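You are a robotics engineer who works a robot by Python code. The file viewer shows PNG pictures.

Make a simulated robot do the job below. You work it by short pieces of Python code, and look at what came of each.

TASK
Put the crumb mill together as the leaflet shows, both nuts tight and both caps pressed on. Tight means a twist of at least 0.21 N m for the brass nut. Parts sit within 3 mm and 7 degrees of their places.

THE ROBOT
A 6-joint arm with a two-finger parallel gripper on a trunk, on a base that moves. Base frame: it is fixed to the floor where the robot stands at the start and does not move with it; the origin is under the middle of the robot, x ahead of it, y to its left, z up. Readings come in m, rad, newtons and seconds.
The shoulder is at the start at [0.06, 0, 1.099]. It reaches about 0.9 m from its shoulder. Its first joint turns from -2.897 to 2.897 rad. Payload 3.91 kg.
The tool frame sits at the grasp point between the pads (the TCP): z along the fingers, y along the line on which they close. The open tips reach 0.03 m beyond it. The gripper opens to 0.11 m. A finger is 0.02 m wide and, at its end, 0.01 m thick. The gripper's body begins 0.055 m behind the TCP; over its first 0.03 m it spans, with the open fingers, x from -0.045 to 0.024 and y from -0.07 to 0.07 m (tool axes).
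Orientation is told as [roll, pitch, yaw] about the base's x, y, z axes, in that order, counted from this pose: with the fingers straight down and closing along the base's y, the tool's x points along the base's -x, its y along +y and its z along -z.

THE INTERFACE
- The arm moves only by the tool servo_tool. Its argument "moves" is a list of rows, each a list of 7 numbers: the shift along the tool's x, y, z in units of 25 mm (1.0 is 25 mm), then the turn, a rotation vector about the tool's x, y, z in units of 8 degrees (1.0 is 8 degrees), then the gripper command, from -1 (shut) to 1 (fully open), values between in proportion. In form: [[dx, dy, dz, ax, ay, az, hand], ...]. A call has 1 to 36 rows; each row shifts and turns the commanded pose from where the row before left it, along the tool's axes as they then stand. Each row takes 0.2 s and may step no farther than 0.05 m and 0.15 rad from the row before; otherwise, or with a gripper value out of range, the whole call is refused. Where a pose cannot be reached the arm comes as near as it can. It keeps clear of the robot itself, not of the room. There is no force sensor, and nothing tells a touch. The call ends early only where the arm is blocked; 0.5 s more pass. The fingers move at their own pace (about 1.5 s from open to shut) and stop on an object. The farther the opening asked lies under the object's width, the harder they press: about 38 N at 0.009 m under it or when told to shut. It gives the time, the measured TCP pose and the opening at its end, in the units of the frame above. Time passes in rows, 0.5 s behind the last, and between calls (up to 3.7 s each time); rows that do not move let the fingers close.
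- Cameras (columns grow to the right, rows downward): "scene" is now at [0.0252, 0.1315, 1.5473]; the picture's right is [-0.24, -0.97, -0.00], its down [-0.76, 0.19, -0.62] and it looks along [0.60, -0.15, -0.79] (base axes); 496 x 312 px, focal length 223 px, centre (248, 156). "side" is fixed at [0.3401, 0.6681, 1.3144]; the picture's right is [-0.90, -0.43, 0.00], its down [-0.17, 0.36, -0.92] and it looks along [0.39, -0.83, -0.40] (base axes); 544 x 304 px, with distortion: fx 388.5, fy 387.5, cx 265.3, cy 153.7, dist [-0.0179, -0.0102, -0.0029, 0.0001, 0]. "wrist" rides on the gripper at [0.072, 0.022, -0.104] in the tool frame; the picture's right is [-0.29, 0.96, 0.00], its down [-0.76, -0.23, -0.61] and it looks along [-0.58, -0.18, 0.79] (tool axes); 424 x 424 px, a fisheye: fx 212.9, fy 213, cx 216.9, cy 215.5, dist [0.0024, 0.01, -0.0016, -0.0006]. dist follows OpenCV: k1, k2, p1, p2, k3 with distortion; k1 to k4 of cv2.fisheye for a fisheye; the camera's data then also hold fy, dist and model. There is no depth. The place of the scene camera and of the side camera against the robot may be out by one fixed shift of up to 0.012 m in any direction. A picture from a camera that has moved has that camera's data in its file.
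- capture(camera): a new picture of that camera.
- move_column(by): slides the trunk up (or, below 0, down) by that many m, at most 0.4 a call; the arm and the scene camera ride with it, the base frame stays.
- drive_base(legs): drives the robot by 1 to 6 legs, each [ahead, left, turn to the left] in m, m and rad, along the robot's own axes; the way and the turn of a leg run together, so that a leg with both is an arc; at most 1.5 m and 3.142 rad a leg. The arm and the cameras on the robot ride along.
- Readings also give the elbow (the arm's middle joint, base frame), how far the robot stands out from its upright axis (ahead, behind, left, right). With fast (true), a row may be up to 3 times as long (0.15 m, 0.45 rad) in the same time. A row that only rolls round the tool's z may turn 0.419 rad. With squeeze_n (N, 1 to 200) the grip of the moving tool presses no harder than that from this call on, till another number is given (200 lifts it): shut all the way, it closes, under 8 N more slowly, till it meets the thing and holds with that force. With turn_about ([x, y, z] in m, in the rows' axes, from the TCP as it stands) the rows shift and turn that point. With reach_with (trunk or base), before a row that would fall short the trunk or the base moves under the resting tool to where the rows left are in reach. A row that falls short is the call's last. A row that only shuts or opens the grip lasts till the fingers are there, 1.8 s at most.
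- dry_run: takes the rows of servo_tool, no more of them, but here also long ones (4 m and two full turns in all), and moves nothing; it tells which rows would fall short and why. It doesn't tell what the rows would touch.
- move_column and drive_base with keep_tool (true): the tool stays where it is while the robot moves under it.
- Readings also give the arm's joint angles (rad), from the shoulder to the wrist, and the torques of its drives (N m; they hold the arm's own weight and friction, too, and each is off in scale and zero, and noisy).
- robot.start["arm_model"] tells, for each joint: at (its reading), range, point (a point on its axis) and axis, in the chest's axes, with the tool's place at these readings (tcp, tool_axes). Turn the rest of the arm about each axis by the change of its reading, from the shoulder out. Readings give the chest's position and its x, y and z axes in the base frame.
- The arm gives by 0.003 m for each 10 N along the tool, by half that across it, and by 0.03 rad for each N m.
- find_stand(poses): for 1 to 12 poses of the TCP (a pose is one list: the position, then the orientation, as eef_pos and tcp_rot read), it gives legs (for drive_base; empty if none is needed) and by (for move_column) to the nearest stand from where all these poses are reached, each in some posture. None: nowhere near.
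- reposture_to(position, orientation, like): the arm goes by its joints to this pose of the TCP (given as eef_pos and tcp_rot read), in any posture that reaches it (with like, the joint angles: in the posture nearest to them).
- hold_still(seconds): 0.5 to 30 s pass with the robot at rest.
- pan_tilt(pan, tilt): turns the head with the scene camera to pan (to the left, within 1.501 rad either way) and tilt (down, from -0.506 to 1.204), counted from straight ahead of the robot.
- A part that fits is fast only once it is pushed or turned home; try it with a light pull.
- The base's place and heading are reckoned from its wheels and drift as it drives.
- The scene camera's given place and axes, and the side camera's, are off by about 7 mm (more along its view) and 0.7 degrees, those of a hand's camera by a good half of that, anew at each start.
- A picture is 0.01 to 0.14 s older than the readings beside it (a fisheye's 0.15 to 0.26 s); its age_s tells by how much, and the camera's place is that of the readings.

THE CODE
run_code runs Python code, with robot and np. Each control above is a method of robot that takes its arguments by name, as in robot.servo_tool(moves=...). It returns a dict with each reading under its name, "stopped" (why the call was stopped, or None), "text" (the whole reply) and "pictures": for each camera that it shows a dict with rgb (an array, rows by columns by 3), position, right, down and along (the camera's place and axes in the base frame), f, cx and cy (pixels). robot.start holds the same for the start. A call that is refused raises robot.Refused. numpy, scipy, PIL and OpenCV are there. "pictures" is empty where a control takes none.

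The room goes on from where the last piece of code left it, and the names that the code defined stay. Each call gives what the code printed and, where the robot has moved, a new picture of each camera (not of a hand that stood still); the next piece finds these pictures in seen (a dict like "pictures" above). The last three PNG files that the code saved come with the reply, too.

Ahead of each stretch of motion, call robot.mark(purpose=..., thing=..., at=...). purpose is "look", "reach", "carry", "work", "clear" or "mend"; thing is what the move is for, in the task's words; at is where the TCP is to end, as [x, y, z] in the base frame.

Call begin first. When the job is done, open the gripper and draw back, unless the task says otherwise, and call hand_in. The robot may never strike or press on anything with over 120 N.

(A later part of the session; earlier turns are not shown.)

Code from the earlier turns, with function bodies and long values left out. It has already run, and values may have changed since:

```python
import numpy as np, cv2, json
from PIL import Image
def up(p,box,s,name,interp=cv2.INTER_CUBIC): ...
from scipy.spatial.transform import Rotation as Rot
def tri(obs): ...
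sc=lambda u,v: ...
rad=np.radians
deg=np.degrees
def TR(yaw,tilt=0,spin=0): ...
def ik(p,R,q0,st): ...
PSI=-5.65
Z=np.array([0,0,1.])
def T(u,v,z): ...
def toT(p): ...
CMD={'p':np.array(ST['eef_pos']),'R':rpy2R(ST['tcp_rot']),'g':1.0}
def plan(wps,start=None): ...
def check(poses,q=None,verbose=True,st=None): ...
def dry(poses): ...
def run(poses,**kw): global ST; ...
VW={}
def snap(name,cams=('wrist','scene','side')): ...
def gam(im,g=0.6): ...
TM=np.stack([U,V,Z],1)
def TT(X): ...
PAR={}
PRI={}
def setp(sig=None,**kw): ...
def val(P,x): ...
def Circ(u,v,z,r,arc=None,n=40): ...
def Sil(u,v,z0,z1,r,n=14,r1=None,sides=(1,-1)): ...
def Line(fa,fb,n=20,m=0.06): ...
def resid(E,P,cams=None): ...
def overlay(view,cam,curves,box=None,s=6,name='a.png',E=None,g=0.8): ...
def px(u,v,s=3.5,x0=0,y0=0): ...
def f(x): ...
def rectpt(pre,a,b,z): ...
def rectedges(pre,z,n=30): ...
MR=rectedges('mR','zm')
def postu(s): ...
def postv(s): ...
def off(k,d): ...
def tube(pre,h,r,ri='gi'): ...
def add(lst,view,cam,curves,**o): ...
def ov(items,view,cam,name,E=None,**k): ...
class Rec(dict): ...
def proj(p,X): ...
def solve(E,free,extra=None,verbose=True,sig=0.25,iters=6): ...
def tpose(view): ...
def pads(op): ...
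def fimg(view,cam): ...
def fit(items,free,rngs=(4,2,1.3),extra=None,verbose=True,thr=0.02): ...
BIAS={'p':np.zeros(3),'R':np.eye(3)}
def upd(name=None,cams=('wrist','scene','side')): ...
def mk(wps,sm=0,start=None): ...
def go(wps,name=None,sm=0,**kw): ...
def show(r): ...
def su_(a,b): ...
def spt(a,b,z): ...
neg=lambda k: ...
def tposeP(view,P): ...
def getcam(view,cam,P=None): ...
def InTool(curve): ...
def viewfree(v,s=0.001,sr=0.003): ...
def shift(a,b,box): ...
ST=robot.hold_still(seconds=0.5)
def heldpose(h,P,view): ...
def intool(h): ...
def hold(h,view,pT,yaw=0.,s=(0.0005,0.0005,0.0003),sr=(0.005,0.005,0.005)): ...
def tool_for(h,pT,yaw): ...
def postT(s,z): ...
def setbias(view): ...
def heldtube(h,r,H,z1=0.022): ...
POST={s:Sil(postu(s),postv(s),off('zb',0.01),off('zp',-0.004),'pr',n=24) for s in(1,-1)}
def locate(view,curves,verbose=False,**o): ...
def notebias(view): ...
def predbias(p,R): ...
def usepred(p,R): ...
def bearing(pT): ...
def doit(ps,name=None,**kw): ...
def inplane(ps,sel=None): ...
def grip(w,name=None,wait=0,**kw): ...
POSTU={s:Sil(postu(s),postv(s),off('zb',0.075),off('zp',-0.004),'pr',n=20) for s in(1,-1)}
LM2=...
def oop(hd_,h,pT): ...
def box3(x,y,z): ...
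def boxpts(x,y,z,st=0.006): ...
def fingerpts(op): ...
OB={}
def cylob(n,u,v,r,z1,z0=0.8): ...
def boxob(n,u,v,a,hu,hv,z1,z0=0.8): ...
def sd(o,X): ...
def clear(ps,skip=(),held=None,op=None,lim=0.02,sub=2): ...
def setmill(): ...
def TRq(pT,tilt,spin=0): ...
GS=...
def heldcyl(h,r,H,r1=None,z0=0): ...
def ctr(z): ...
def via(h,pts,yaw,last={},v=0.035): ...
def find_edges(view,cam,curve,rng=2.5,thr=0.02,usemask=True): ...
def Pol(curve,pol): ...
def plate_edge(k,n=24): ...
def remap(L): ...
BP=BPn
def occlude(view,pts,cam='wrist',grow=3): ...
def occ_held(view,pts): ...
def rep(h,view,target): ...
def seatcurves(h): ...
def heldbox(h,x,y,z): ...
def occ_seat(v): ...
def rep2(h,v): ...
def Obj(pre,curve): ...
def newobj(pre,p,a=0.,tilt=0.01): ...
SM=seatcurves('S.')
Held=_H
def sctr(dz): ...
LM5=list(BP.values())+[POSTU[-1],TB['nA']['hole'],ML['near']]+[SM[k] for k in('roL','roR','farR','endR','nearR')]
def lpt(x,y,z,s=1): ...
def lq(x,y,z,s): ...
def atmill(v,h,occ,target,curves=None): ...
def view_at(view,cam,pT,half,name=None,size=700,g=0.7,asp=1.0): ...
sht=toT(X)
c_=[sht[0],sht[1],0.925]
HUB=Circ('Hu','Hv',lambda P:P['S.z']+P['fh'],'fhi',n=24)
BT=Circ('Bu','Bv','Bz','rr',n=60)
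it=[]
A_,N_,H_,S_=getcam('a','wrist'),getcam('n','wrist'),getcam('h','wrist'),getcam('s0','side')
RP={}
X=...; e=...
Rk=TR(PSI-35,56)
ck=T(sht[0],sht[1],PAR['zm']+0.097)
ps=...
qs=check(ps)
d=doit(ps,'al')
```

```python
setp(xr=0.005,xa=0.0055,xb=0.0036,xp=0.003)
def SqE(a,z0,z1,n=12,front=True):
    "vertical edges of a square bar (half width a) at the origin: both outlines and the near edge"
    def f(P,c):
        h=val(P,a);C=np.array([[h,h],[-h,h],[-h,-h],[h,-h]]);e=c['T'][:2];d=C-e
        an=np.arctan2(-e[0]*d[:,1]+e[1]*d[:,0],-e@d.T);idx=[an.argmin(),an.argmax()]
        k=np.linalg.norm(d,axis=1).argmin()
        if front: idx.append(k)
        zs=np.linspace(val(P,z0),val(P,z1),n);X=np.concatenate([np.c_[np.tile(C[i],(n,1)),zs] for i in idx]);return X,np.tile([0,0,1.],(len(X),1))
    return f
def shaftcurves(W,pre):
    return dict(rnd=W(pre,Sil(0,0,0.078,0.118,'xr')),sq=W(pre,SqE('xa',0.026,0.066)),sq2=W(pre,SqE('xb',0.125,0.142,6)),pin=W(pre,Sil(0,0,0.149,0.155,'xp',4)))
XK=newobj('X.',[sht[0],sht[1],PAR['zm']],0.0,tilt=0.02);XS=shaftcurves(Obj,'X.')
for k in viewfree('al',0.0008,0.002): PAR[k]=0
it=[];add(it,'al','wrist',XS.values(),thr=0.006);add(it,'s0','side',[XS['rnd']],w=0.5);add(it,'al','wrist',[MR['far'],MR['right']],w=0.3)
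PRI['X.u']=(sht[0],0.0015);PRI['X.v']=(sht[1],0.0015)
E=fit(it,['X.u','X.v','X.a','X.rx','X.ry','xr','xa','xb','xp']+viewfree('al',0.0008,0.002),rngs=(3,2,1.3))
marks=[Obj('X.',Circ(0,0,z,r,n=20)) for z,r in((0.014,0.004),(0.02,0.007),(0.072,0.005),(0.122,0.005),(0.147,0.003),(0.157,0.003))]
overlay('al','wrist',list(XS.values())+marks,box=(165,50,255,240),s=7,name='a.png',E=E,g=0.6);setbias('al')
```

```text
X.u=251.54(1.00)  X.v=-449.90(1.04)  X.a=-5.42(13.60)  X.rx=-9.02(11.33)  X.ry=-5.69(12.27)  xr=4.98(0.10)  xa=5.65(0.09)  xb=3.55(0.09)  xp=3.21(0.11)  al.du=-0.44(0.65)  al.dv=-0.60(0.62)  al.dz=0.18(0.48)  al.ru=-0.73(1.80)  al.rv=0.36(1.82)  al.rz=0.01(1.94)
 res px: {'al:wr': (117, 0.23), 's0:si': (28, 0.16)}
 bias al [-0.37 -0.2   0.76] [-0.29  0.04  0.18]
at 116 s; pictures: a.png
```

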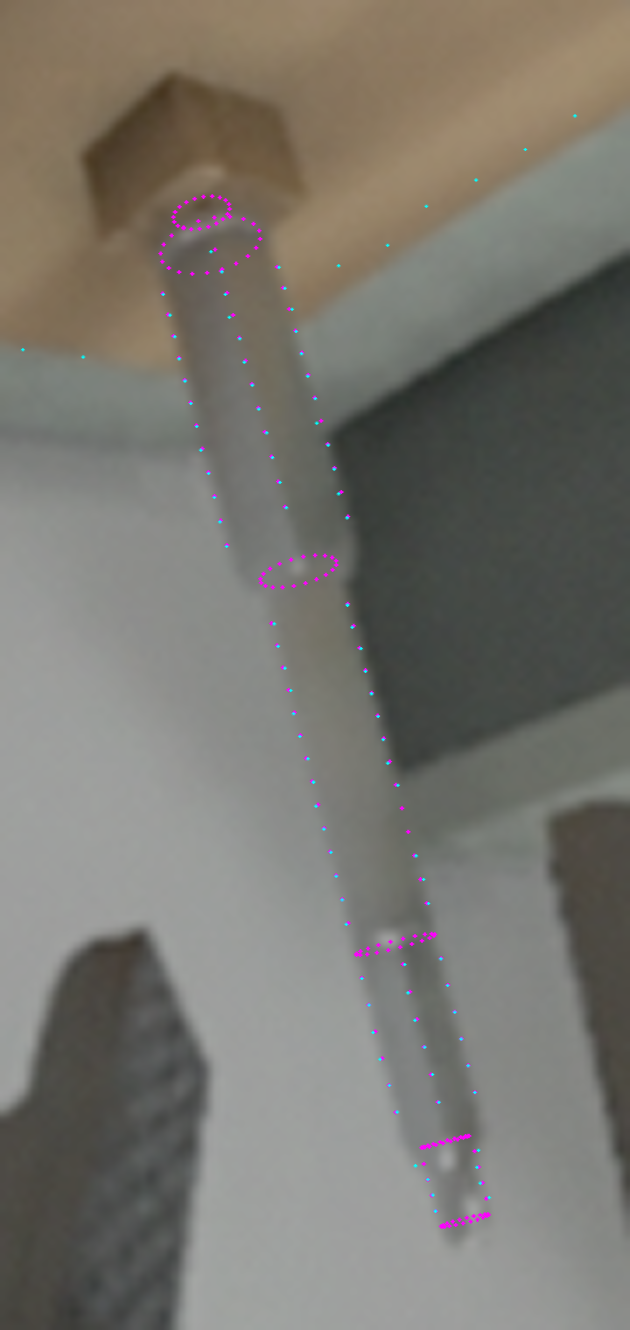

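```python
Rk=TR(PSI-23,56);ck=T(PAR['X.u'],PAR['X.v'],PAR['zm']+0.104)
BIAS.update(p=TM@np.array([-0.0004,-0.0004,0.0]),R=Rot.from_rotvec(TM@rad([-0.25,0.05,0.1])).as_matrix())
ps=mk([dict(p=ck-0.015*Rk[:,2],R=Rk,v=0.018,wait=2)]);check(ps);clear(ps,lim=0.03)
d=doit(ps,'am')
it2=[];add(it2,'am','wrist',XS.values(),thr=0.006);add(it2,'am','wrist',[MR['far'],MR['right']],w=0.3)
E=fit(it2,viewfree('am',0.001,0.002),rngs=(5,3),verbose=False)
E=fit(it+it2,['X.u','X.v','X.a','X.rx','X.ry','xr','xa','xb','xp']+viewfree('al',0.0008,0.002)+viewfree('am',0.0008,0.002),rngs=(2,1.3));setbias('am')
p,R=tposeP('am',PAR);print('axis in tool',R.T@(np.array([PAR['X.u'],PAR['X.v'],PAR['zm']+0.104])-p))
overlay('am','wrist',list(XS.values())+marks,box=(150,40,280,260),s=6,name='a.png',E=E,g=0.6)
```

```text
rows 6 worst ik err 0.0000 q end [ 0.66  1.46  0.    0.31  0.5   0.47 -0.6 ] min [ 0.62  1.26  0.    0.31  0.17  0.25 -0.6 ] max [ 0.66  1.46  0.    0.65  0.5   0.47 -0.19] max dq 0.22
 clear mm: {'fing-shaft': (11.6, 1), 'cam-hopper': (26.1, 3)}
t 117.1 open 0.0405 stopped None q [0.661, 1.452, 0.0, 0.312, 0.501, 0.464, -0.599] tau [1.51, -26.58, 0.04, -8.33, -0.14, -0.96, 0.24]
 err(T) mm [ 0.1 -0.6  1.9] rot deg [-0.18 -0.   -0.16] T [ 0.2406 -0.4453  0.9627]
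X.u=251.45(0.96)  X.v=-448.68(0.81)  X.a=-17.54(9.96)  X.rx=-7.21(6.66)  X.ry=-6.15(8.78)  xr=4.97(0.07)  xa=5.57(0.07)  xb=3.51(0.06)  xp=3.18(0.10)  al.du=0.19(0.59)  al.dv=-0.32(0.55)  al.dz=0.46(0.49)  al.ru=-0.02(1.73)  al.rv=-0.57(1.76)  al.rz=0.11(1.93)  am.du=-0.84(0.62)  am.dv=-1.28(0.53)  am.dz=0.32(0.44)  am.ru=-1.70(1.74)  am.rv=0.99(1.85)  am.rz=0.28(1.94)
 res px: {'al:wr': (115, 0.28), 's0:si': (28, 0.28), 'am:wr': (96, 0.23)}
 bias am [-0.5  -1.46  1.33] [-0.16  0.13  0.03]
axis in tool [0.0016 0.0021 0.015 ]
at 117 s; pictures: scene, wrist, side, a.png
```

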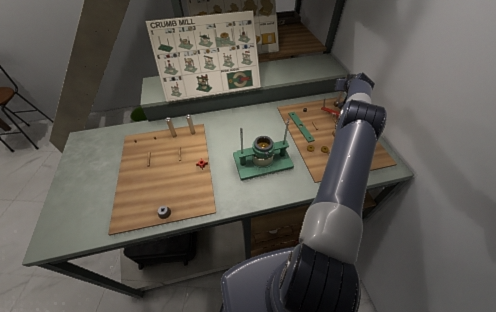

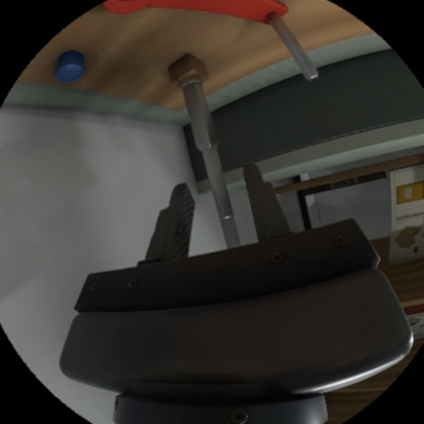

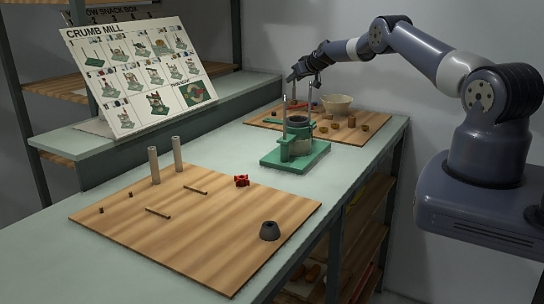

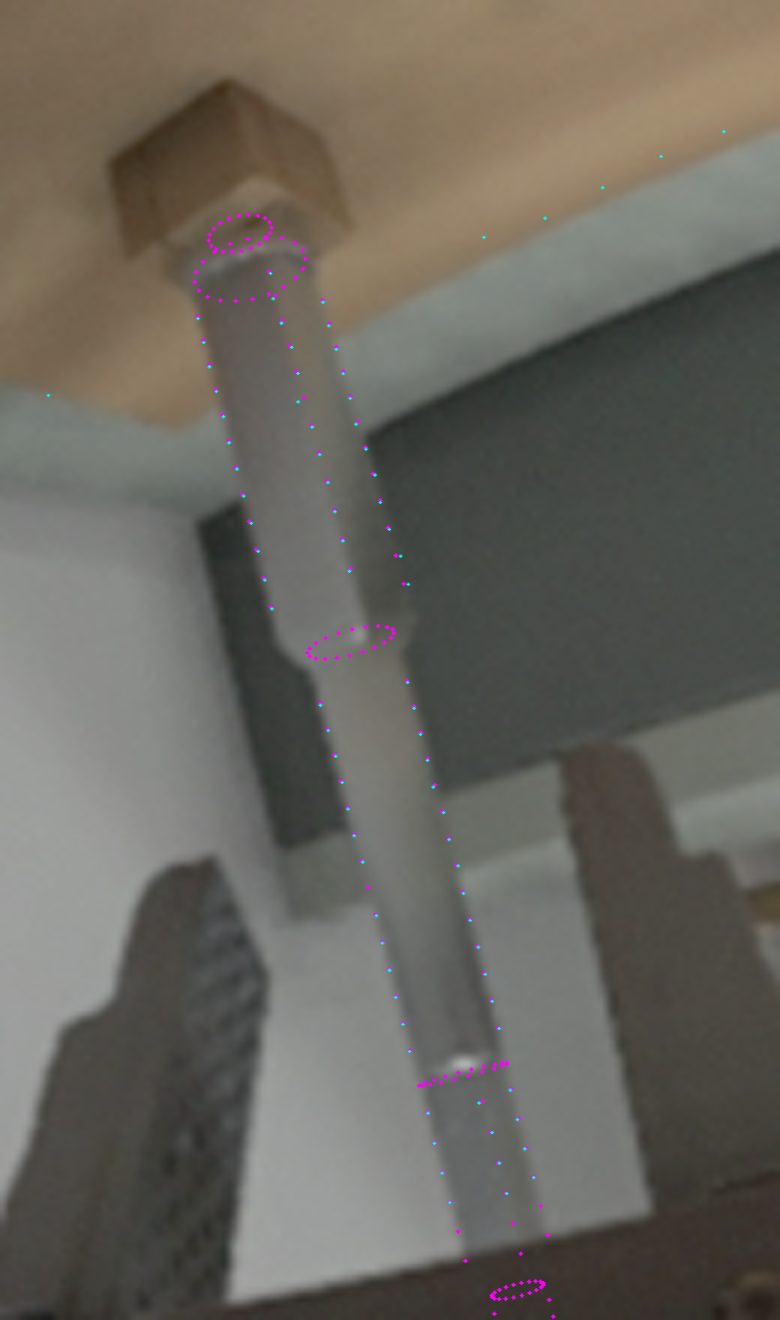

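```python
p0=CMD['p']+CMD['R'][:,1]*0.002
run([(p0,CMD['R'],CMD['g']),(p0,CMD['R'],-1),(p0,CMD['R'],-1)]);d=snap('an')
it3=[];add(it3,'an','wrist',[MR['far'],MR['right']])
print('scene shift px',shift(VW['am']['wrist']['rgb'],d['wrist']['rgb'],(50,45,95,90)),shift(VW['am']['wrist']['rgb'],d['wrist']['rgb'],(160,50,210,72)),shift(VW['am']['wrist']['rgb'],d['wrist']['rgb'],(180,85,220,150)))
up(gam(d['wrist']['rgb'],0.6),(150,40,280,260),6,'a.png')
```

```text
t 118.6 open 0.0092 stopped None q [0.66, 1.45, 0.0, 0.316, 0.497, 0.463, -0.595] tau [2.07, -26.64, 0.31, -8.45, -0.08, -0.89, 0.18]
 err(T) mm [ 0.  -1.2  0.8] rot deg [-0.01  0.04  0.03] T [ 0.2413 -0.444   0.9616]
scene shift px [-2.9657  2.6674] [-2.8853  1.6652] [-3.0411  1.5051]
at 119 s; pictures: scene, wrist, side, a.png
```

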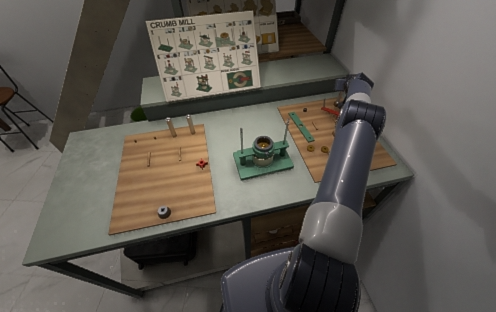

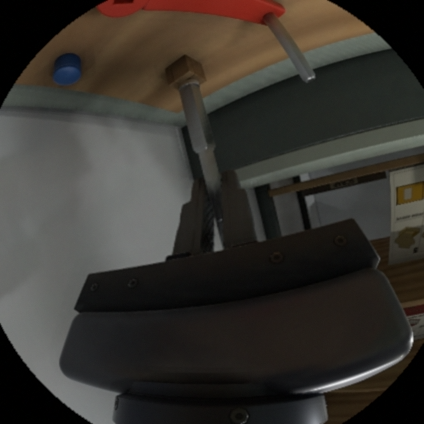

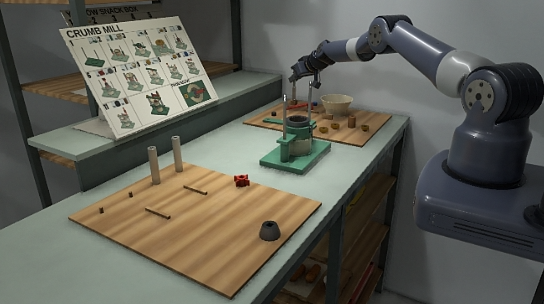

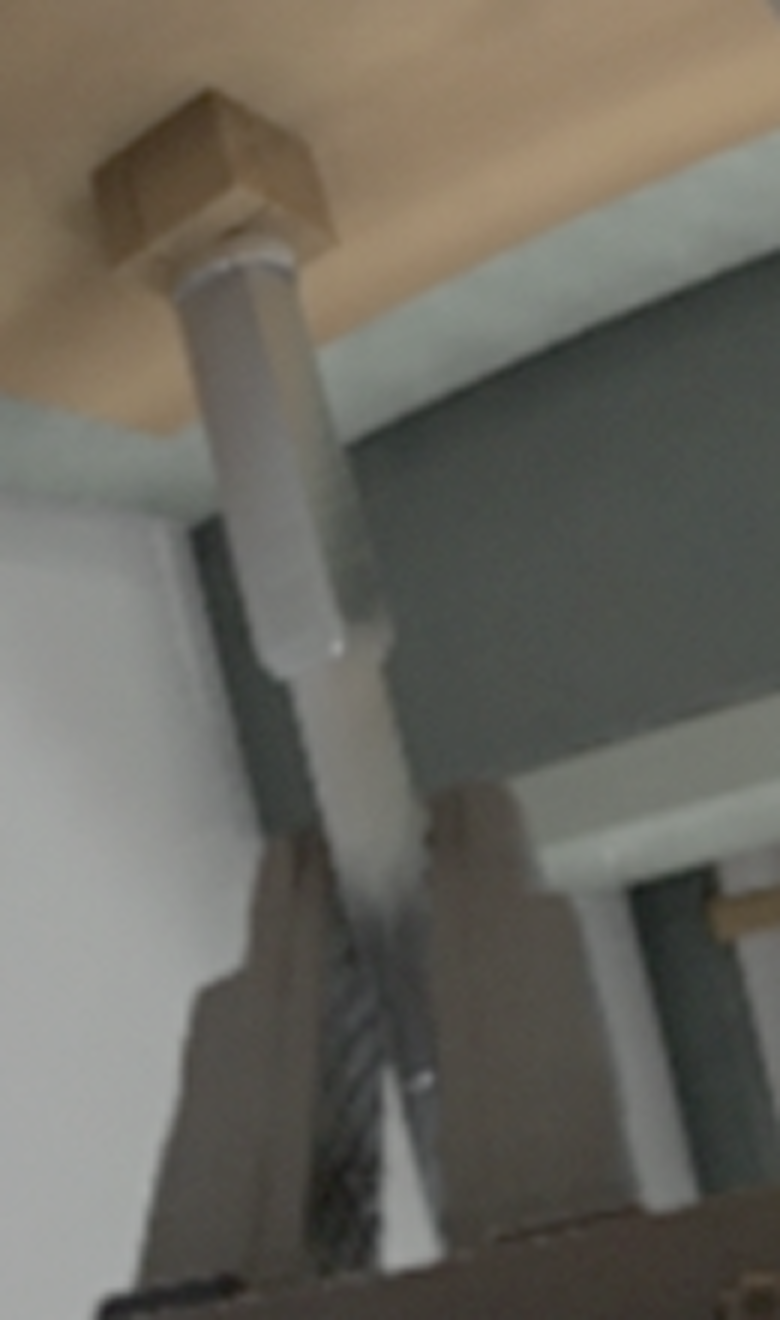

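```python
setp(Qu=RP['blue'][0],Qv=RP['blue'][1],Qh=0.013,Qr=0.009,Ku=PAR['X.u'],Kv=PAR['X.v'],Ka=0.,Khu=0.0098,Khv=0.0098)
BC=[Sil('Qu','Qv',off('zm',0.002),off('zm',0.009),'Qr',6),Circ('Qu','Qv','zm','Qr','near',20),Circ('Qu','Qv',off('zm','Qh'),lambda P:P['Qr']-0.0005,'far',20)]
zt=off('zm',0.012)
SO=[Line(rectpt('K',-1,1,'zm'),rectpt('K',-1,-1,'zm'),8,0.15),Line(rectpt('K',-1,1,'zm'),rectpt('K',1,1,'zm'),8,0.15),Line(rectpt('K',-1,-1,'zm'),rectpt('K',-1,-1,zt),6,0.15),Line(rectpt('K',1,1,'zm'),rectpt('K',1,1,zt),6,0.15)]
it4=[]
for v in('al','am'): add(it4,v,'wrist',BC+SO,thr=0.008)
QK='Qu Qv Qh Qr Ku Kv Khu Khv Ka'.split()
E=fit(it4,QK,rngs=(4,3,2),verbose=False)
it5=[];add(it5,'an','wrist',BC+SO+[MR['far'],MR['right']],thr=0.008)
E=fit(it5,viewfree('an',0.001,0.002),rngs=(5,3),verbose=False)
add(it4,'n','wrist',[BC[2]]);add(it4,'h','wrist',BC[:1]);add(it4,'a','wrist',BC[:1])
E=fit(it+it2+it4+it5,QK+['X.u','X.v','X.a','X.rx','X.ry','xr','xa','xb','xp']+sum([viewfree(v,0.0008,0.002) for v in('al','am','an')],[]),rngs=(2,1.3))
setbias('an')
HK=hold('hx','an',[PAR['X.u'],PAR['X.v'],PAR['zm']],PAR['X.a'],s=(0.0008,0.001,0.0003),sr=(0.008,0.006,0.04))
HX=shaftcurves(Held,'hx');HX['rnd']=Held('hx',Sil(0,0,0.077,0.09,'xr',8))
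IG=[];add(IG,'an','wrist',[HX['rnd'],HX['sq']],thr=0.006,mask=False)
E2=fit(IG,HK,rngs=(2,1.3));po,Ro=intool('hx');print(po,po+Ro@[0,0,0.104])
overlay('an','wrist',BC+SO+[HX['rnd'],HX['sq']],box=(40,35,260,200),s=6,name='a.png',E=E+E2,g=0.6)
```

```text
Qu=170.19(0.23)  Qv=-476.30(0.18)  Qh=15.95(0.14)  Qr=8.82(0.05)  Ku=250.87(0.20)  Kv=-448.27(0.19)  Khu=10.33(0.09)  Khv=10.44(0.05)  Ka=-0.01(7.85)  X.u=250.86(0.66)  X.v=-448.34(0.50)  X.a=-16.56(10.02)  X.rx=-0.54(6.39)  X.ry=1.82(8.41)  xr=4.99(0.06)  xa=5.56(0.06)  xb=3.53(0.05)  xp=3.18(0.10)  al.du=0.24(0.35)  al.dv=-0.58(0.41)  al.dz=0.72(0.31)  al.ru=-0.30(1.68)  al.rv=0.53(1.53)  al.rz=1.58(1.71)  am.du=-1.01(0.31)  am.dv=-1.35(0.34)  am.dz=0.96(0.23)  am.ru=-0.98(1.65)  am.rv=-1.49(1.61)  am.rz=-1.61(1.62)  an.du=0.42(0.31)  an.dv=-0.31(0.36)  an.dz=0.31(0.21)  an.ru=-0.67(1.42)  an.rv=0.27(1.46)  an.rz=-0.04(1.57)
 res px: {'al:wr': (170, 0.23), 's0:si': (28, 0.29), 'am:wr': (155, 0.26), 'n:wr': (10, 0.28), 'h:wr': (12, 0.34), 'a:wr': (12, 0.7), 'an:wr': (87, 0.23)}
 bias an [-0.58 -1.3   1.59] [-0.02 -0.01 -0.16]
held hx origin in tool [ 0.0883 -0.0003  0.0729]
hx.x=0.22(0.61)  hx.y=-0.26(0.39)  hx.z=-0.00(0.30)  hx.rx=2.54(3.91)  hx.ry=0.66(5.29)  hx.rz=0.78(14.77)
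 res px: {'an:wr': (51, 0.15)}
[ 0.0881 -0.0005  0.0732] [ 0.0018 -0.0003  0.0151]
at 119 s; pictures: a.png
```

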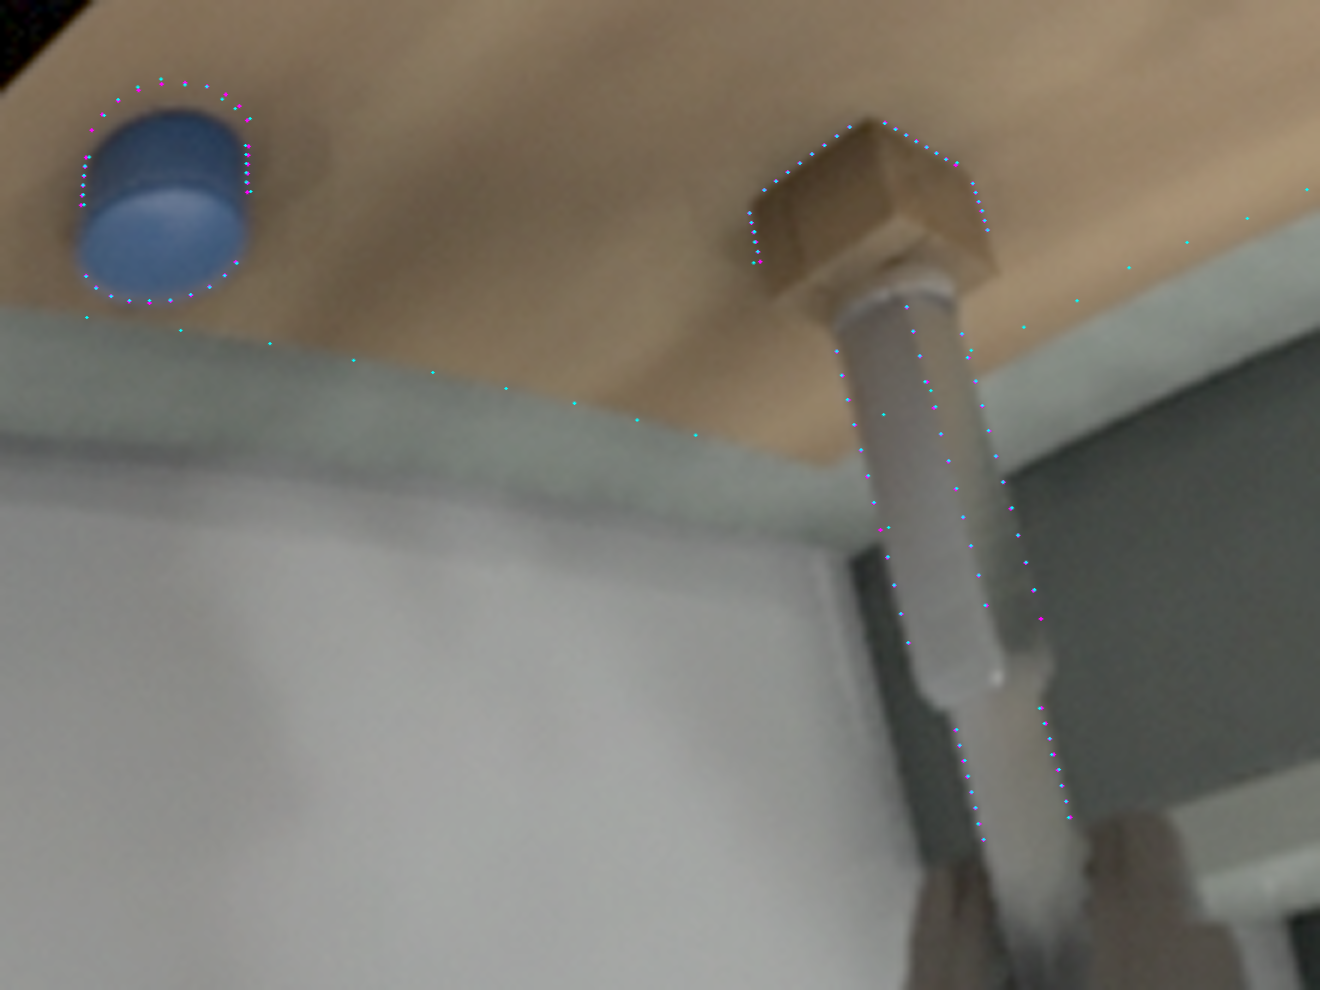

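```python
OB.pop('shaft');notebias('an')
po,Ro=intool('hx');p,R=tposeP('an',PAR);dy=deg(np.arctan2(R[1,2],R[0,2])-PAR['X.a']-PAR['hx.rz']);print('hand heading minus shaft yaw',dy)
def hubp(z): return np.array([PAR['Hu'],PAR['Hv'],z])
ps=mk([dict(p=CMD['p']+BIAS['p']+0.035*Z,v=0.015)]);st=dict(p=ps[-1][0],R=ps[-1][1],g=-1)
BIAS.update(p=TM@np.array([0.0012,-0.0003,0.0]),R=Rot.from_rotvec(TM@rad([-0.25,0.1,0.0])).as_matrix())
pts=[[0.22,-0.39,0.955],[0.14,-0.25,0.985],[0.075,-0.11,0.99],[0.045,-0.03,0.985],hubp(0.962)]
yw=[bearing(pts[0])-dy+3,bearing(pts[1])-dy,bearing(pts[2])-dy,bearing(pts[3])-dy-5,deg(PAR['ba'])]
ps+=mk(via('hx',pts,yw,last=dict(n=5)),sm=1,start=st)
qs=check(ps);clear(ps,held=heldcyl('hx',0.007,0.158),op=0.01,lim=0.03)
for (p,R,g),q in zip(ps,qs): print(toT(p).round(3),q.round(2))
pB,RB=tool_for('hx',hubp(0.917),PAR['ba']);ps2=plan([dict(p=pB,R=RB,n=4)],start=dict(p=ps[-1][0],R=ps[-1][1],g=-1));check(ps2,qs[-1]);clear(ps[-1:]+ps2,op=0.03,sub=1)
```

```text
hand heading minus shaft yaw -22.205933410124825
rows 27 worst ik err 0.0000 q end [-0.06  0.32  0.    2.06  1.12 -0.38 -0.83] min [-0.06  0.31  0.    0.32 -0.59 -0.38 -0.83] max [0.66 1.44 0.   2.06 1.12 0.5  0.59] max dq 1.22
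 clear mm: {'held-table': (3.3, 0), 'held-burr': (5.0, 26), 'held-seat': (19.0, 26), 'cam-hopper': (29.8, 0)}
[ 0.241 -0.443  0.968] [ 0.66  1.44  0.    0.32  0.49  0.47 -0.59]
[ 0.241 -0.443  0.978] [ 0.66  1.43  0.    0.32  0.48  0.48 -0.58]
[ 0.241 -0.443  0.989] [ 0.66  1.41  0.    0.32  0.47  0.49 -0.56]
[ 0.241 -0.443  0.996] [ 0.66  1.4   0.    0.32  0.46  0.5  -0.55]
[ 0.231 -0.423  1.02 ] [ 0.64  1.26  0.    0.53  0.42  0.41 -0.49]
[ 0.22  -0.403  1.045] [ 0.61  1.15  0.    0.67  0.33  0.36 -0.37]
[ 0.208 -0.382  1.064] [ 0.59  1.06  0.    0.81  0.23  0.31 -0.26]
[ 0.193 -0.356  1.075] [ 0.56  0.97  0.    0.95  0.2   0.25 -0.22]
[ 0.177 -0.328  1.081] [ 0.54  0.88  0.    1.08  0.21  0.2  -0.22]
[ 0.161 -0.3    1.087] [ 0.51  0.81  0.    1.21  0.2   0.15 -0.21]
[ 0.145 -0.272  1.093] [ 0.49  0.73  0.    1.32  0.15  0.11 -0.15]
[ 0.129 -0.244  1.098] [ 0.46  0.67  0.    1.42  0.09  0.08 -0.08]
[ 0.115 -0.217  1.1  ] [ 0.43  0.61  0.    1.51  0.14  0.04 -0.14]
[ 0.102 -0.189  1.101] [ 0.39  0.56  0.    1.59  0.63  0.02 -0.63]
[ 0.089 -0.161  1.102] [ 0.36  0.5   0.    1.67 -0.59 -0.02  0.59]
[ 0.076 -0.134  1.103] [ 0.32  0.46  0.    1.74 -0.16 -0.04  0.17]
[ 0.064 -0.106  1.103] [ 0.27  0.41  0.    1.81  0.11 -0.06 -0.09]
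[ 0.053 -0.08   1.102] [ 0.22  0.38  0.    1.87  0.41 -0.09 -0.38]
[ 0.043 -0.053  1.101] [ 0.16  0.35  0.    1.92  0.64 -0.12 -0.58]
[ 0.034 -0.032  1.099] [ 0.1   0.32  0.    1.95  0.79 -0.16 -0.7 ]
[ 0.027 -0.022  1.095] [ 0.07  0.32  0.    1.98  0.89 -0.2  -0.77]
[ 0.021 -0.017  1.09 ] [ 0.04  0.31  0.    2.    0.96 -0.25 -0.81]
[ 0.013 -0.011  1.085] [-0.    0.32  0.    2.03  1.03 -0.3  -0.83]
[ 0.007 -0.006  1.08 ] [-0.03  0.32  0.    2.05  1.08 -0.35 -0.83]
[ 0.003 -0.002  1.077] [-0.05  0.32  0.    2.06  1.11 -0.38 -0.83]
[ 0.002 -0.001  1.076] [-0.06  0.32  0.    2.06  1.12 -0.38 -0.83]
[ 0.002 -0.001  1.076] [-0.06  0.32  0.    2.06  1.12 -0.38 -0.83]
rows 4 worst ik err 0.0000 q end [-0.06  0.45  0.    2.09  0.83 -0.48 -0.52] min [-0.06  0.35  0.    2.07  0.83 -0.48 -0.76] max [-0.06  0.45  0.    2.09  1.05 -0.4  -0.52] max dq 0.1
 clear mm: {}
at 119 s; pictures: none, as the robot has not moved
```

```python
import inspect
qs=check(ps)
for i,((p,R,g),q) in enumerate(zip(ps,qs)):
    z=TM.T@R[:,2]
    print(i,toT(p).round(4),'head %.1f tilt %.1f bear %.1f'%(deg(np.arctan2(z[1],z[0])),deg(np.arccos(-z[2])),bearing(toT(p))),q.round(2))
```

```text
rows 27 worst ik err 0.0000 q end [-0.06  0.32  0.    2.06  1.12 -0.38 -0.83] min [-0.06  0.31  0.    0.32 -0.59 -0.38 -0.83] max [0.66 1.44 0.   2.06 1.12 0.5  0.59] max dq 1.22
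0 [ 0.2413 -0.4428  0.9679] head -22.9 tilt 55.9 bear -35.0 [ 0.66  1.44  0.    0.32  0.49  0.47 -0.59]
1 [ 0.2413 -0.4428  0.9783] head -22.9 tilt 55.9 bear -35.0 [ 0.66  1.43  0.    0.32  0.48  0.48 -0.58]
2 [ 0.2413 -0.4428  0.9887] head -22.9 tilt 55.9 bear -35.0 [ 0.66  1.41  0.    0.32  0.47  0.49 -0.56]
3 [ 0.2413 -0.4428  0.9958] head -22.9 tilt 55.9 bear -35.0 [ 0.66  1.4   0.    0.32  0.46  0.5  -0.55]
4 [ 0.2305 -0.4231  1.0202] head -25.2 tilt 56.0 bear -34.3 [ 0.64  1.26  0.    0.53  0.42  0.41 -0.49]
5 [ 0.2197 -0.4034  1.0446] head -27.4 tilt 56.0 bear -33.5 [ 0.61  1.15  0.    0.67  0.33  0.36 -0.37]
6 [ 0.2076 -0.3817  1.0644] head -28.9 tilt 56.0 bear -32.7 [ 0.59  1.06  0.    0.81  0.23  0.31 -0.26]
7 [ 0.1929 -0.3559  1.075 ] head -28.9 tilt 56.0 bear -31.7 [ 0.56  0.97  0.    0.95  0.2   0.25 -0.22]
8 [ 0.1768 -0.328   1.081 ] head -28.2 tilt 56.0 bear -30.5 [ 0.54  0.88  0.    1.08  0.21  0.2  -0.22]
9 [ 0.1608 -0.3001  1.087 ] head -27.6 tilt 56.0 bear -29.2 [ 0.51  0.81  0.    1.21  0.2   0.15 -0.21]
10 [ 0.1447 -0.2722  1.093 ] head -26.9 tilt 56.0 bear -27.8 [ 0.49  0.73  0.    1.32  0.15  0.11 -0.15]
11 [ 0.1294 -0.2444  1.0977] head -25.8 tilt 56.0 bear -26.2 [ 0.46  0.67  0.    1.42  0.09  0.08 -0.08]
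12 [ 0.1155 -0.2167  1.1   ] head -24.1 tilt 56.0 bear -24.5 [ 0.43  0.61  0.    1.51  0.14  0.04 -0.14]
13 [ 0.1023 -0.1891  1.101 ] head -22.1 tilt 56.1 bear -22.6 [ 0.39  0.56  0.    1.59  0.63  0.02 -0.63]
14 [ 0.0892 -0.1615  1.102 ] head -20.1 tilt 56.1 bear -20.6 [ 0.36  0.5   0.    1.67 -0.59 -0.02  0.59]
15 [ 0.076  -0.1338  1.103 ] head -18.1 tilt 56.1 bear -18.5 [ 0.32  0.46  0.    1.74 -0.16 -0.04  0.17]
16 [ 0.0636 -0.1065  1.1033] head -16.3 tilt 56.1 bear -16.1 [ 0.27  0.41  0.    1.81  0.11 -0.06 -0.09]
17 [ 0.0528 -0.0797  1.1023] head -15.1 tilt 56.1 bear -13.6 [ 0.22  0.38  0.    1.87  0.41 -0.09 -0.38]
18 [ 0.0427 -0.0532  1.1006] head -14.2 tilt 56.1 bear -11.0 [ 0.16  0.35  0.    1.92  0.64 -0.12 -0.58]
19 [ 0.034  -0.0324  1.0985] head -13.7 tilt 56.1 bear -8.8 [ 0.1   0.32  0.    1.95  0.79 -0.16 -0.7 ]
20 [ 0.0274 -0.0224  1.0951] head -14.5 tilt 56.1 bear -7.7 [ 0.07  0.32  0.    1.98  0.89 -0.2  -0.77]
21 [ 0.0208 -0.017   1.0902] head -16.1 tilt 56.1 bear -7.2 [ 0.04  0.31  0.    2.    0.96 -0.25 -0.81]
22 [ 0.0135 -0.011   1.0848] head -17.8 tilt 56.1 bear -6.6 [-0.    0.32  0.    2.03  1.03 -0.3  -0.83]
23 [ 0.0069 -0.0056  1.0799] head -19.4 tilt 56.1 bear -6.0 [-0.03  0.32  0.    2.05  1.08 -0.35 -0.83]
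24 [ 0.0028 -0.0022  1.0768] head -20.4 tilt 56.1 bear -5.6 [-0.05  0.32  0.    2.06  1.11 -0.38 -0.83]
25 [ 0.0016 -0.0012  1.076 ] head -20.7 tilt 56.1 bear -5.5 [-0.06  0.32  0.    2.06  1.12 -0.38 -0.83]
26 [ 0.0016 -0.0012  1.076 ] head -20.7 tilt 56.1 bear -5.5 [-0.06  0.32  0.    2.06  1.12 -0.38 -0.83]
at 119 s; pictures: none, as the robot has not moved
```

```python
ps2=inplane(ps,lambda i,p,R: 10<=i<=15)
qs=check(ps2)
for i,((p,R,g),q) in enumerate(zip(ps2,qs)):
    z=TM.T@R[:,2]
    if 7<i<20: print(i,toT(p).round(4),'head %.1f tilt %.1f bear %.1f'%(deg(np.arctan2(z[1],z[0])),deg(np.arccos(-z[2])),bearing(toT(p))),q.round(2))
HS=heldcyl('hx',0.008,0.158)
clear(ps2,held=HS,op=0.0092)
dry(ps2)
print(intool('hx'))
```

```text
rows 27 worst ik err 0.0000 q end [-0.06  0.32  0.    2.06  1.12 -0.38 -0.83] min [-0.06  0.31  0.    0.32 -0.05 -0.38 -0.83] max [0.66 1.44 0.   2.06 1.12 0.5  0.05] max dq 0.3
8 [ 0.1768 -0.328   1.081 ] head -28.2 tilt 56.0 bear -30.5 [ 0.54  0.88  0.    1.08  0.21  0.2  -0.22]
9 [ 0.1608 -0.3001  1.087 ] head -27.6 tilt 56.0 bear -29.2 [ 0.51  0.81  0.    1.21  0.2   0.15 -0.21]
10 [ 0.1447 -0.2722  1.093 ] head -27.7 tilt 56.0 bear -27.8 [ 0.48  0.73  0.    1.32 -0.    0.11  0.  ]
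11 [ 0.1294 -0.2444  1.0977] head -26.2 tilt 56.0 bear -26.2 [ 0.45  0.67  0.    1.42 -0.    0.08  0.  ]
12 [ 0.1155 -0.2167  1.1   ] head -24.5 tilt 56.0 bear -24.5 [ 0.42  0.61  0.    1.51 -0.01  0.04  0.01]
13 [ 0.1023 -0.1891  1.101 ] head -22.6 tilt 56.1 bear -22.6 [ 0.39  0.56  0.    1.59 -0.05  0.01  0.05]
14 [ 0.0892 -0.1615  1.102 ] head -20.6 tilt 56.1 bear -20.6 [ 0.36  0.5   0.    1.67  0.05 -0.01 -0.05]
15 [ 0.076  -0.1338  1.103 ] head -18.4 tilt 56.1 bear -18.5 [ 0.32  0.46  0.    1.74  0.02 -0.04 -0.02]
16 [ 0.0636 -0.1065  1.1033] head -16.3 tilt 56.1 bear -16.1 [ 0.27  0.41  0.    1.81  0.11 -0.06 -0.09]
17 [ 0.0528 -0.0797  1.1023] head -15.1 tilt 56.1 bear -13.6 [ 0.22  0.38  0.    1.87  0.41 -0.09 -0.38]
18 [ 0.0427 -0.0532  1.1006] head -14.2 tilt 56.1 bear -11.0 [ 0.16  0.35  0.    1.92  0.64 -0.12 -0.58]
19 [ 0.034  -0.0324  1.0985] head -13.7 tilt 56.1 bear -8.8 [ 0.1   0.32  0.    1.95  0.79 -0.16 -0.7 ]
 clear mm: {'held-table': (3.3, 0), 'held-burr': (5.0, 25), 'held-seat': (19.0, 25)}
every row is in reach
(array([ 0.0881, -0.0005,  0.0732]), array([[-0.5158,  0.2139, -0.8296],
       [ 0.3804,  0.9248,  0.0019],
       [ 0.7676, -0.3146, -0.5584]]))
at 119 s; pictures: scene, wrist, side
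```

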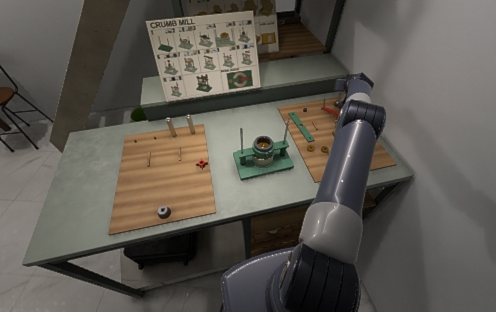

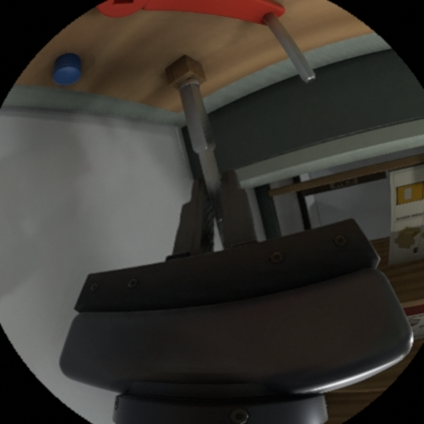

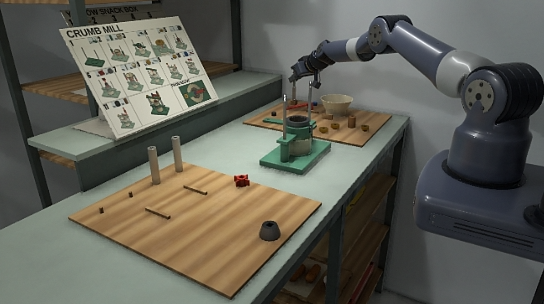

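```python
robot.mark(purpose='carry',thing='shaft',at=[float(x) for x in tool_for('hx',hubp(0.917),PAR['ba'])[0]])
doit(ps2,'ao')
```

```text
t 124.9 open 0.0092 stopped None q [-0.054, 0.316, 0.0, 2.065, 1.107, -0.379, -0.829] tau [1.36, -9.35, 0.19, -6.34, -0.7, -0.95, 0.25]
 err(T) mm [-0.8 -2.   0. ] rot deg [ 0.02 -0.05  0.25] T [ 0.0008 -0.0032  1.076 ]
at 125 s; pictures: scene, wrist, side
```

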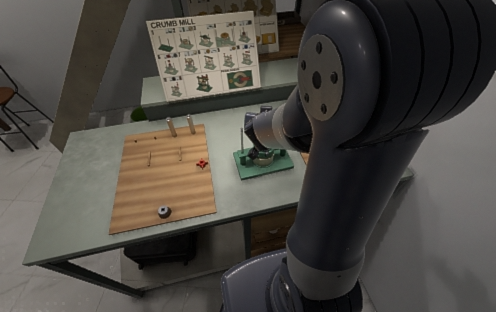

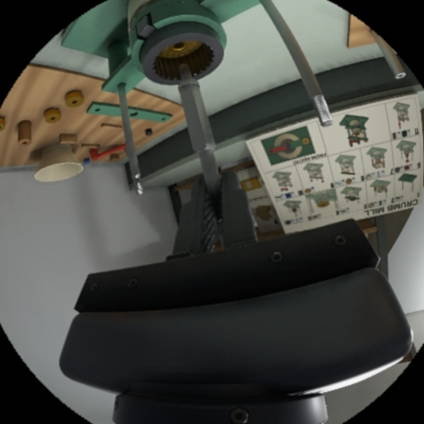

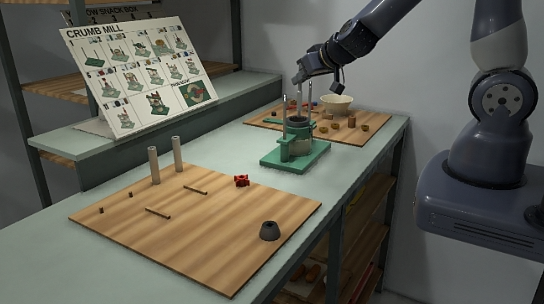

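```python
print(len(LM2),len(LM5),len(POST),len(POSTU),len(BP),type(HUB),type(BT),type(HX), type(SM), type(GS))
print(HX.keys() if isinstance(HX,dict) else len(HX))
view_at('ao','wrist',hubp(0.96),0.06,'a.png')
```

```text
12 12 2 2 4 <class 'function'> <class 'function'> <class 'dict'> <class 'dict'> <class 'dict'>
dict_keys(['rnd', 'sq', 'sq2', 'pin'])
at 125 s; pictures: a.png
```

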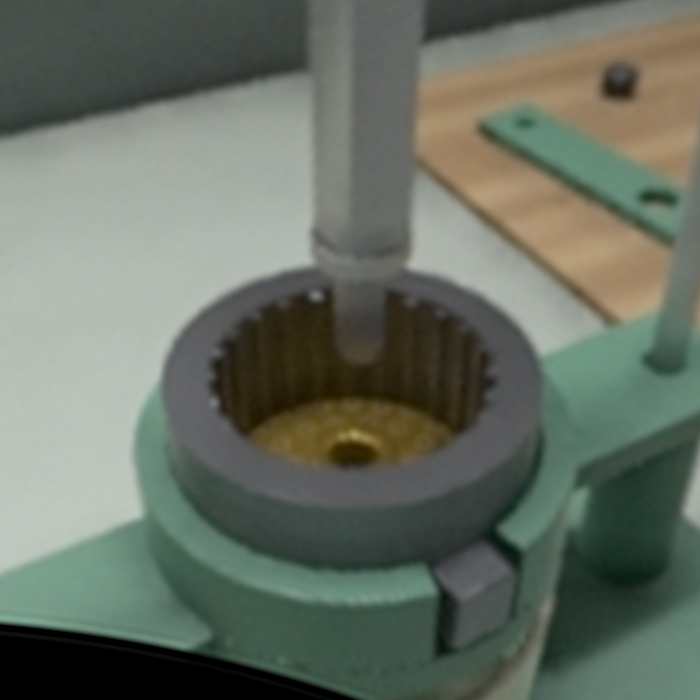

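```python
print(SM.keys(),GS.keys())
occ_held('ao',HS)
setp(xj=0.004,xt=0.0)
PRI['xj']=(0.004,0.0005);PRI['xt']=(0.,0.003)
BURR=[BT,Circ('Bu','Bv','Bz','rr')] 
HJ=[Held('hx',Sil(0,0,0.003,0.014,'xj',8))]
it=[];add(it,'ao','wrist',POST+POSTU+BP+[BT]+[HUB])
add(it,'ao','wrist',HJ+[HX['sq'],HX['rnd']])
add(it,'an','wrist',[HX['sq'],HX['rnd']])
add(it,'ao','side',HJ+[HX['sq'],HX['rnd']]+POST)
fr=viewfree('ao',0.002,0.003)+['hx.x','hx.y','hx.rx','hx.ry','hx.rz','xj']
E=fit(it,fr,rngs=(4,2,1.3))
ov(it,'ao','wrist','a.png',E);ov(it,'ao','side','b.png',E)
setbias('ao');rep('hx','ao',hubp(0.962))
```

```text
dict_keys(['hL', 'hR', 'roL', 'roR', 'riL', 'riR', 'bo', 'bi', 'farR', 'nearR', 'endR', 'farL', 'endL']) dict_keys([1, -1])
Traceback (most recent call last):
  File "code90", line 8, in <module>
    it=[];add(it,'ao','wrist',POST+POSTU+BP+[BT]+[HUB])
                              ~~~~^~~~~~
TypeError: unsupported operand type(s) for +: 'dict' and 'dict'
at 125 s; pictures: none, as the robot has not moved
```

```python
print(type(POST),type(POSTU),type(BP),POST.keys(),POSTU.keys(), BP.keys() if isinstance(BP,dict) else '')
L=lambda d: list(d.values()) if isinstance(d,dict) else list(d)
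it=[];add(it,'ao','wrist',L(POST)+L(POSTU)+L(BP)+[BT]+[HUB])
add(it,'ao','wrist',HJ+[HX['sq'],HX['rnd']])
add(it,'an','wrist',[HX['sq'],HX['rnd']])
add(it,'ao','side',HJ+[HX['sq'],HX['rnd']]+L(POSTU))
fr=viewfree('ao',0.002,0.003)+['hx.x','hx.y','hx.rx','hx.ry','hx.rz','xj']
E=fit(it,fr,rngs=(4,2,1.3))
ov(it,'ao','wrist','a.png',E);ov(it,'ao','side','b.png',E)
setbias('ao');rep('hx','ao',hubp(0.962))
```

```text
<class 'dict'> <class 'dict'> <class 'dict'> dict_keys([1, -1]) dict_keys([1, -1]) dict_keys(['far', 'left', 'near', 'right'])
ao.du=1.06(0.22)  ao.dv=0.20(0.11)  ao.dz=0.90(0.18)  ao.ru=2.20(0.94)  ao.rv=0.15(1.64)  ao.rz=1.48(1.75)  hx.x=-0.69(0.41)  hx.y=0.53(0.26)  hx.rx=4.77(3.17)  hx.ry=-1.13(4.78)  hx.rz=7.48(10.61)  xj=3.93(0.08)
 res px: {'ao:wr': (294, 0.18), 'an:wr': (43, 0.23), 'ao:si': (143, 0.35)}
 bias ao [-1.15 -0.97  0.96] [ 0.16 -0.01  0.2 ]
hx - place mm [-3.05  0.94  0.96] axis [-0.0036 -0.0094  0.9999] yaw 2.04
at 125 s; pictures: a.png, b.png
```

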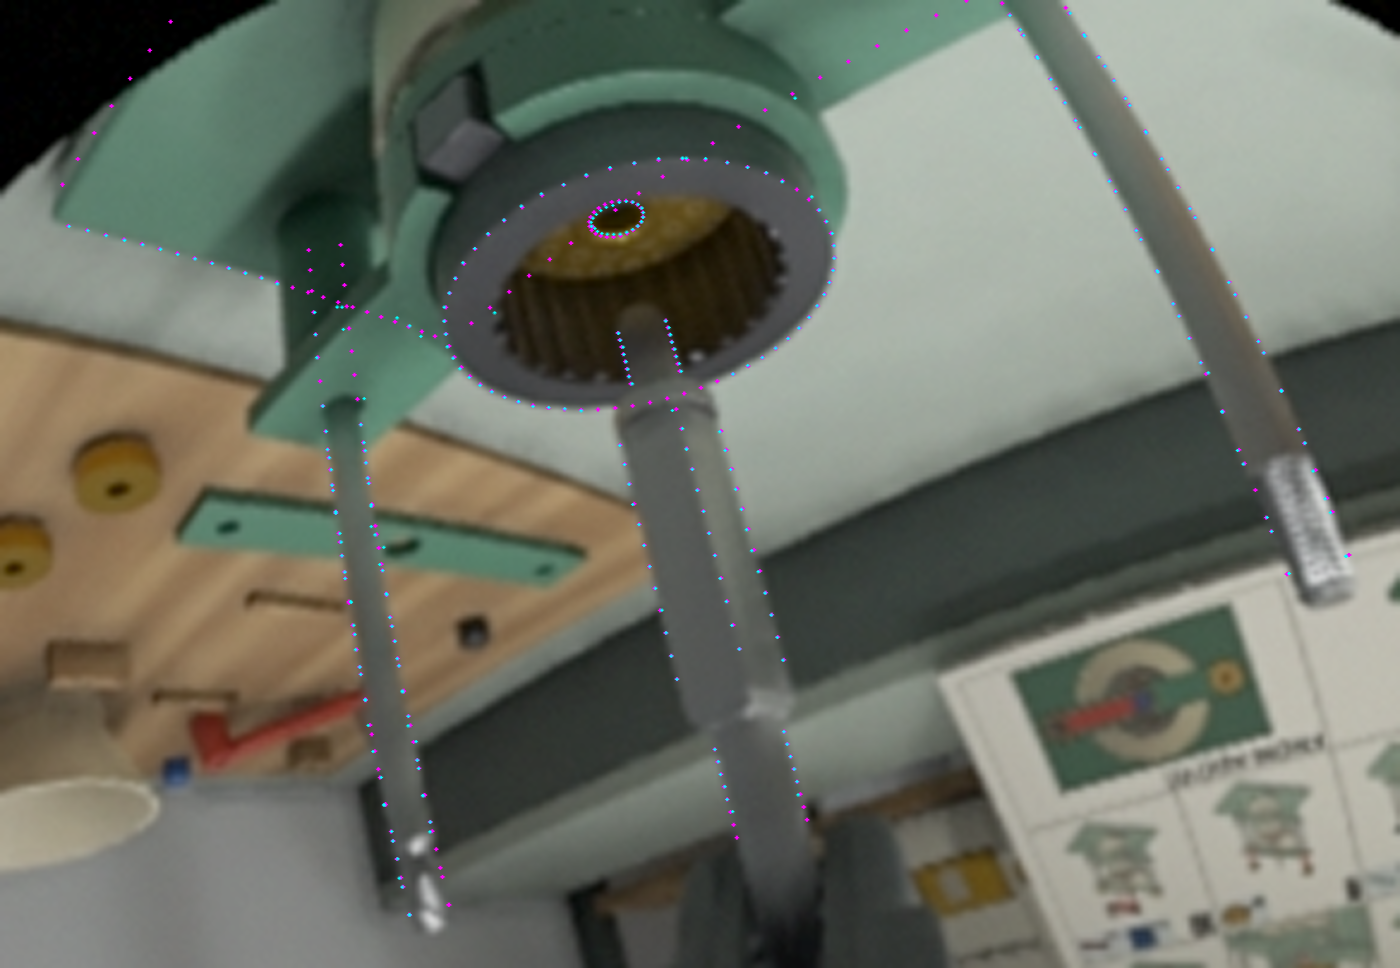

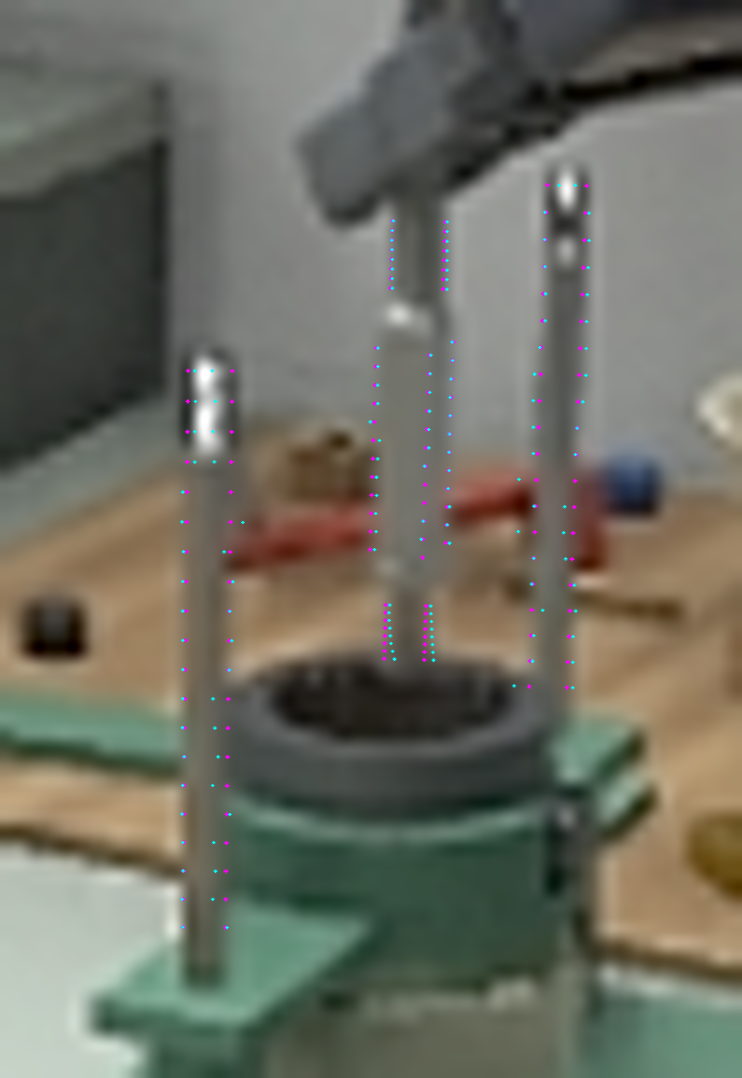

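```python
for k,s_ in zip(['hx.x','hx.y','hx.z','hx.rx','hx.ry','hx.rz'],[0.003,0.002,0.001,0.02,0.03,0.03]): PRI[k]=(0.,s_)
it=[];add(it,'ao','wrist',L(POSTU)+[BT]+[HUB]+[BP['far'],BP['right']])
add(it,'ao','wrist',HJ+[HX['sq'],HX['rnd']])
HSQ=Held('hx',SqE('xa',0.026,0.066,front=False))
add(it,'ao','side',HJ+[HSQ,HX['rnd']]+L(POSTU),w=1)
setp(0.001,sdx=0.)
fr=viewfree('ao',0.002,0.003)+['hx.x','hx.y','hx.rx','hx.ry','hx.rz','xj']
E=fit(it,fr,rngs=(2,1.3))
for e,r in zip(E,resid(E,PAR)):
    if e['cam']=='side':
        n=e['ok'].sum();print(n,np.round(r,2))
ov(it,'ao','side','b.png',E)
setbias('ao');rep('hx','ao',hubp(0.962))
a=view_at('ao','side',hubp(0.99),0.07,size=800);Image.fromarray(a).save('a.png')
```

```text
ao.du=1.11(0.25)  ao.dv=0.20(0.13)  ao.dz=0.90(0.20)  ao.ru=2.24(1.05)  ao.rv=0.35(1.84)  ao.rz=0.79(1.96)  hx.x=-2.36(0.45)  hx.y=1.62(0.30)  hx.rx=15.59(4.80)  hx.ry=15.08(7.07)  hx.rz=11.83(13.53)  xj=3.88(0.07)
 res px: {'ao:wr': (234, 0.17), 'ao:si': (134, 0.29)}
16 [-0.33 -0.27 -0.21 -0.17 -0.13 -0.1  -0.06 -0.   -0.4  -0.26 -0.11 -0.03  0.01  0.07  0.12  0.09]
24 [-0.    0.22  0.14  0.24  0.19  0.22  0.23  0.21  0.26  0.22  0.15  0.2  -0.04 -0.11 -0.07 -0.1  -0.07 -0.11 -0.21  0.58 -0.06 -0.01 -0.01  0.03]
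16 [-0.18 -0.16 -0.15 -0.14 -0.13 -0.11 -0.09 -0.08 -0.05 -0.01 -0.    0.01  0.04  0.08  0.06  0.01]
39 [-0.12  0.93  0.75  0.9  -0.22  1.04  0.67  0.93  1.09 -0.05 -0.19 -0.03 -0.22  0.42 -0.88  1.2   1.33  1.19  1.43  0.01  0.07  0.02  0.06  0.13  0.1   0.02
  0.16  0.16  0.18  0.2   0.23  0.25  0.21  0.34  0.3  -0.53 -0.52 -0.55 -0.49]
39 [-0.41 -0.35 -0.29 -0.4  -0.24  0.46  0.68  0.67  0.05 -0.   -0.34 -0.47 -0.42 -0.38 -0.36 -0.34 -0.32 -0.24  0.81  1.07 -0.17 -0.19 -0.76  0.09  0.    1.18
  0.11  1.26  0.3   0.37  0.45  0.43  0.11 -0.2  -0.15 -0.04  0.05  0.1  -0.84]
 bias ao [-1.11 -0.97  0.97] [0.16 0.   0.16]
hx - place mm [-4.73  1.98  0.96] axis [ 0.0132 -0.0197  0.9997] yaw 2.26
at 125 s; pictures: b.png, a.png
```

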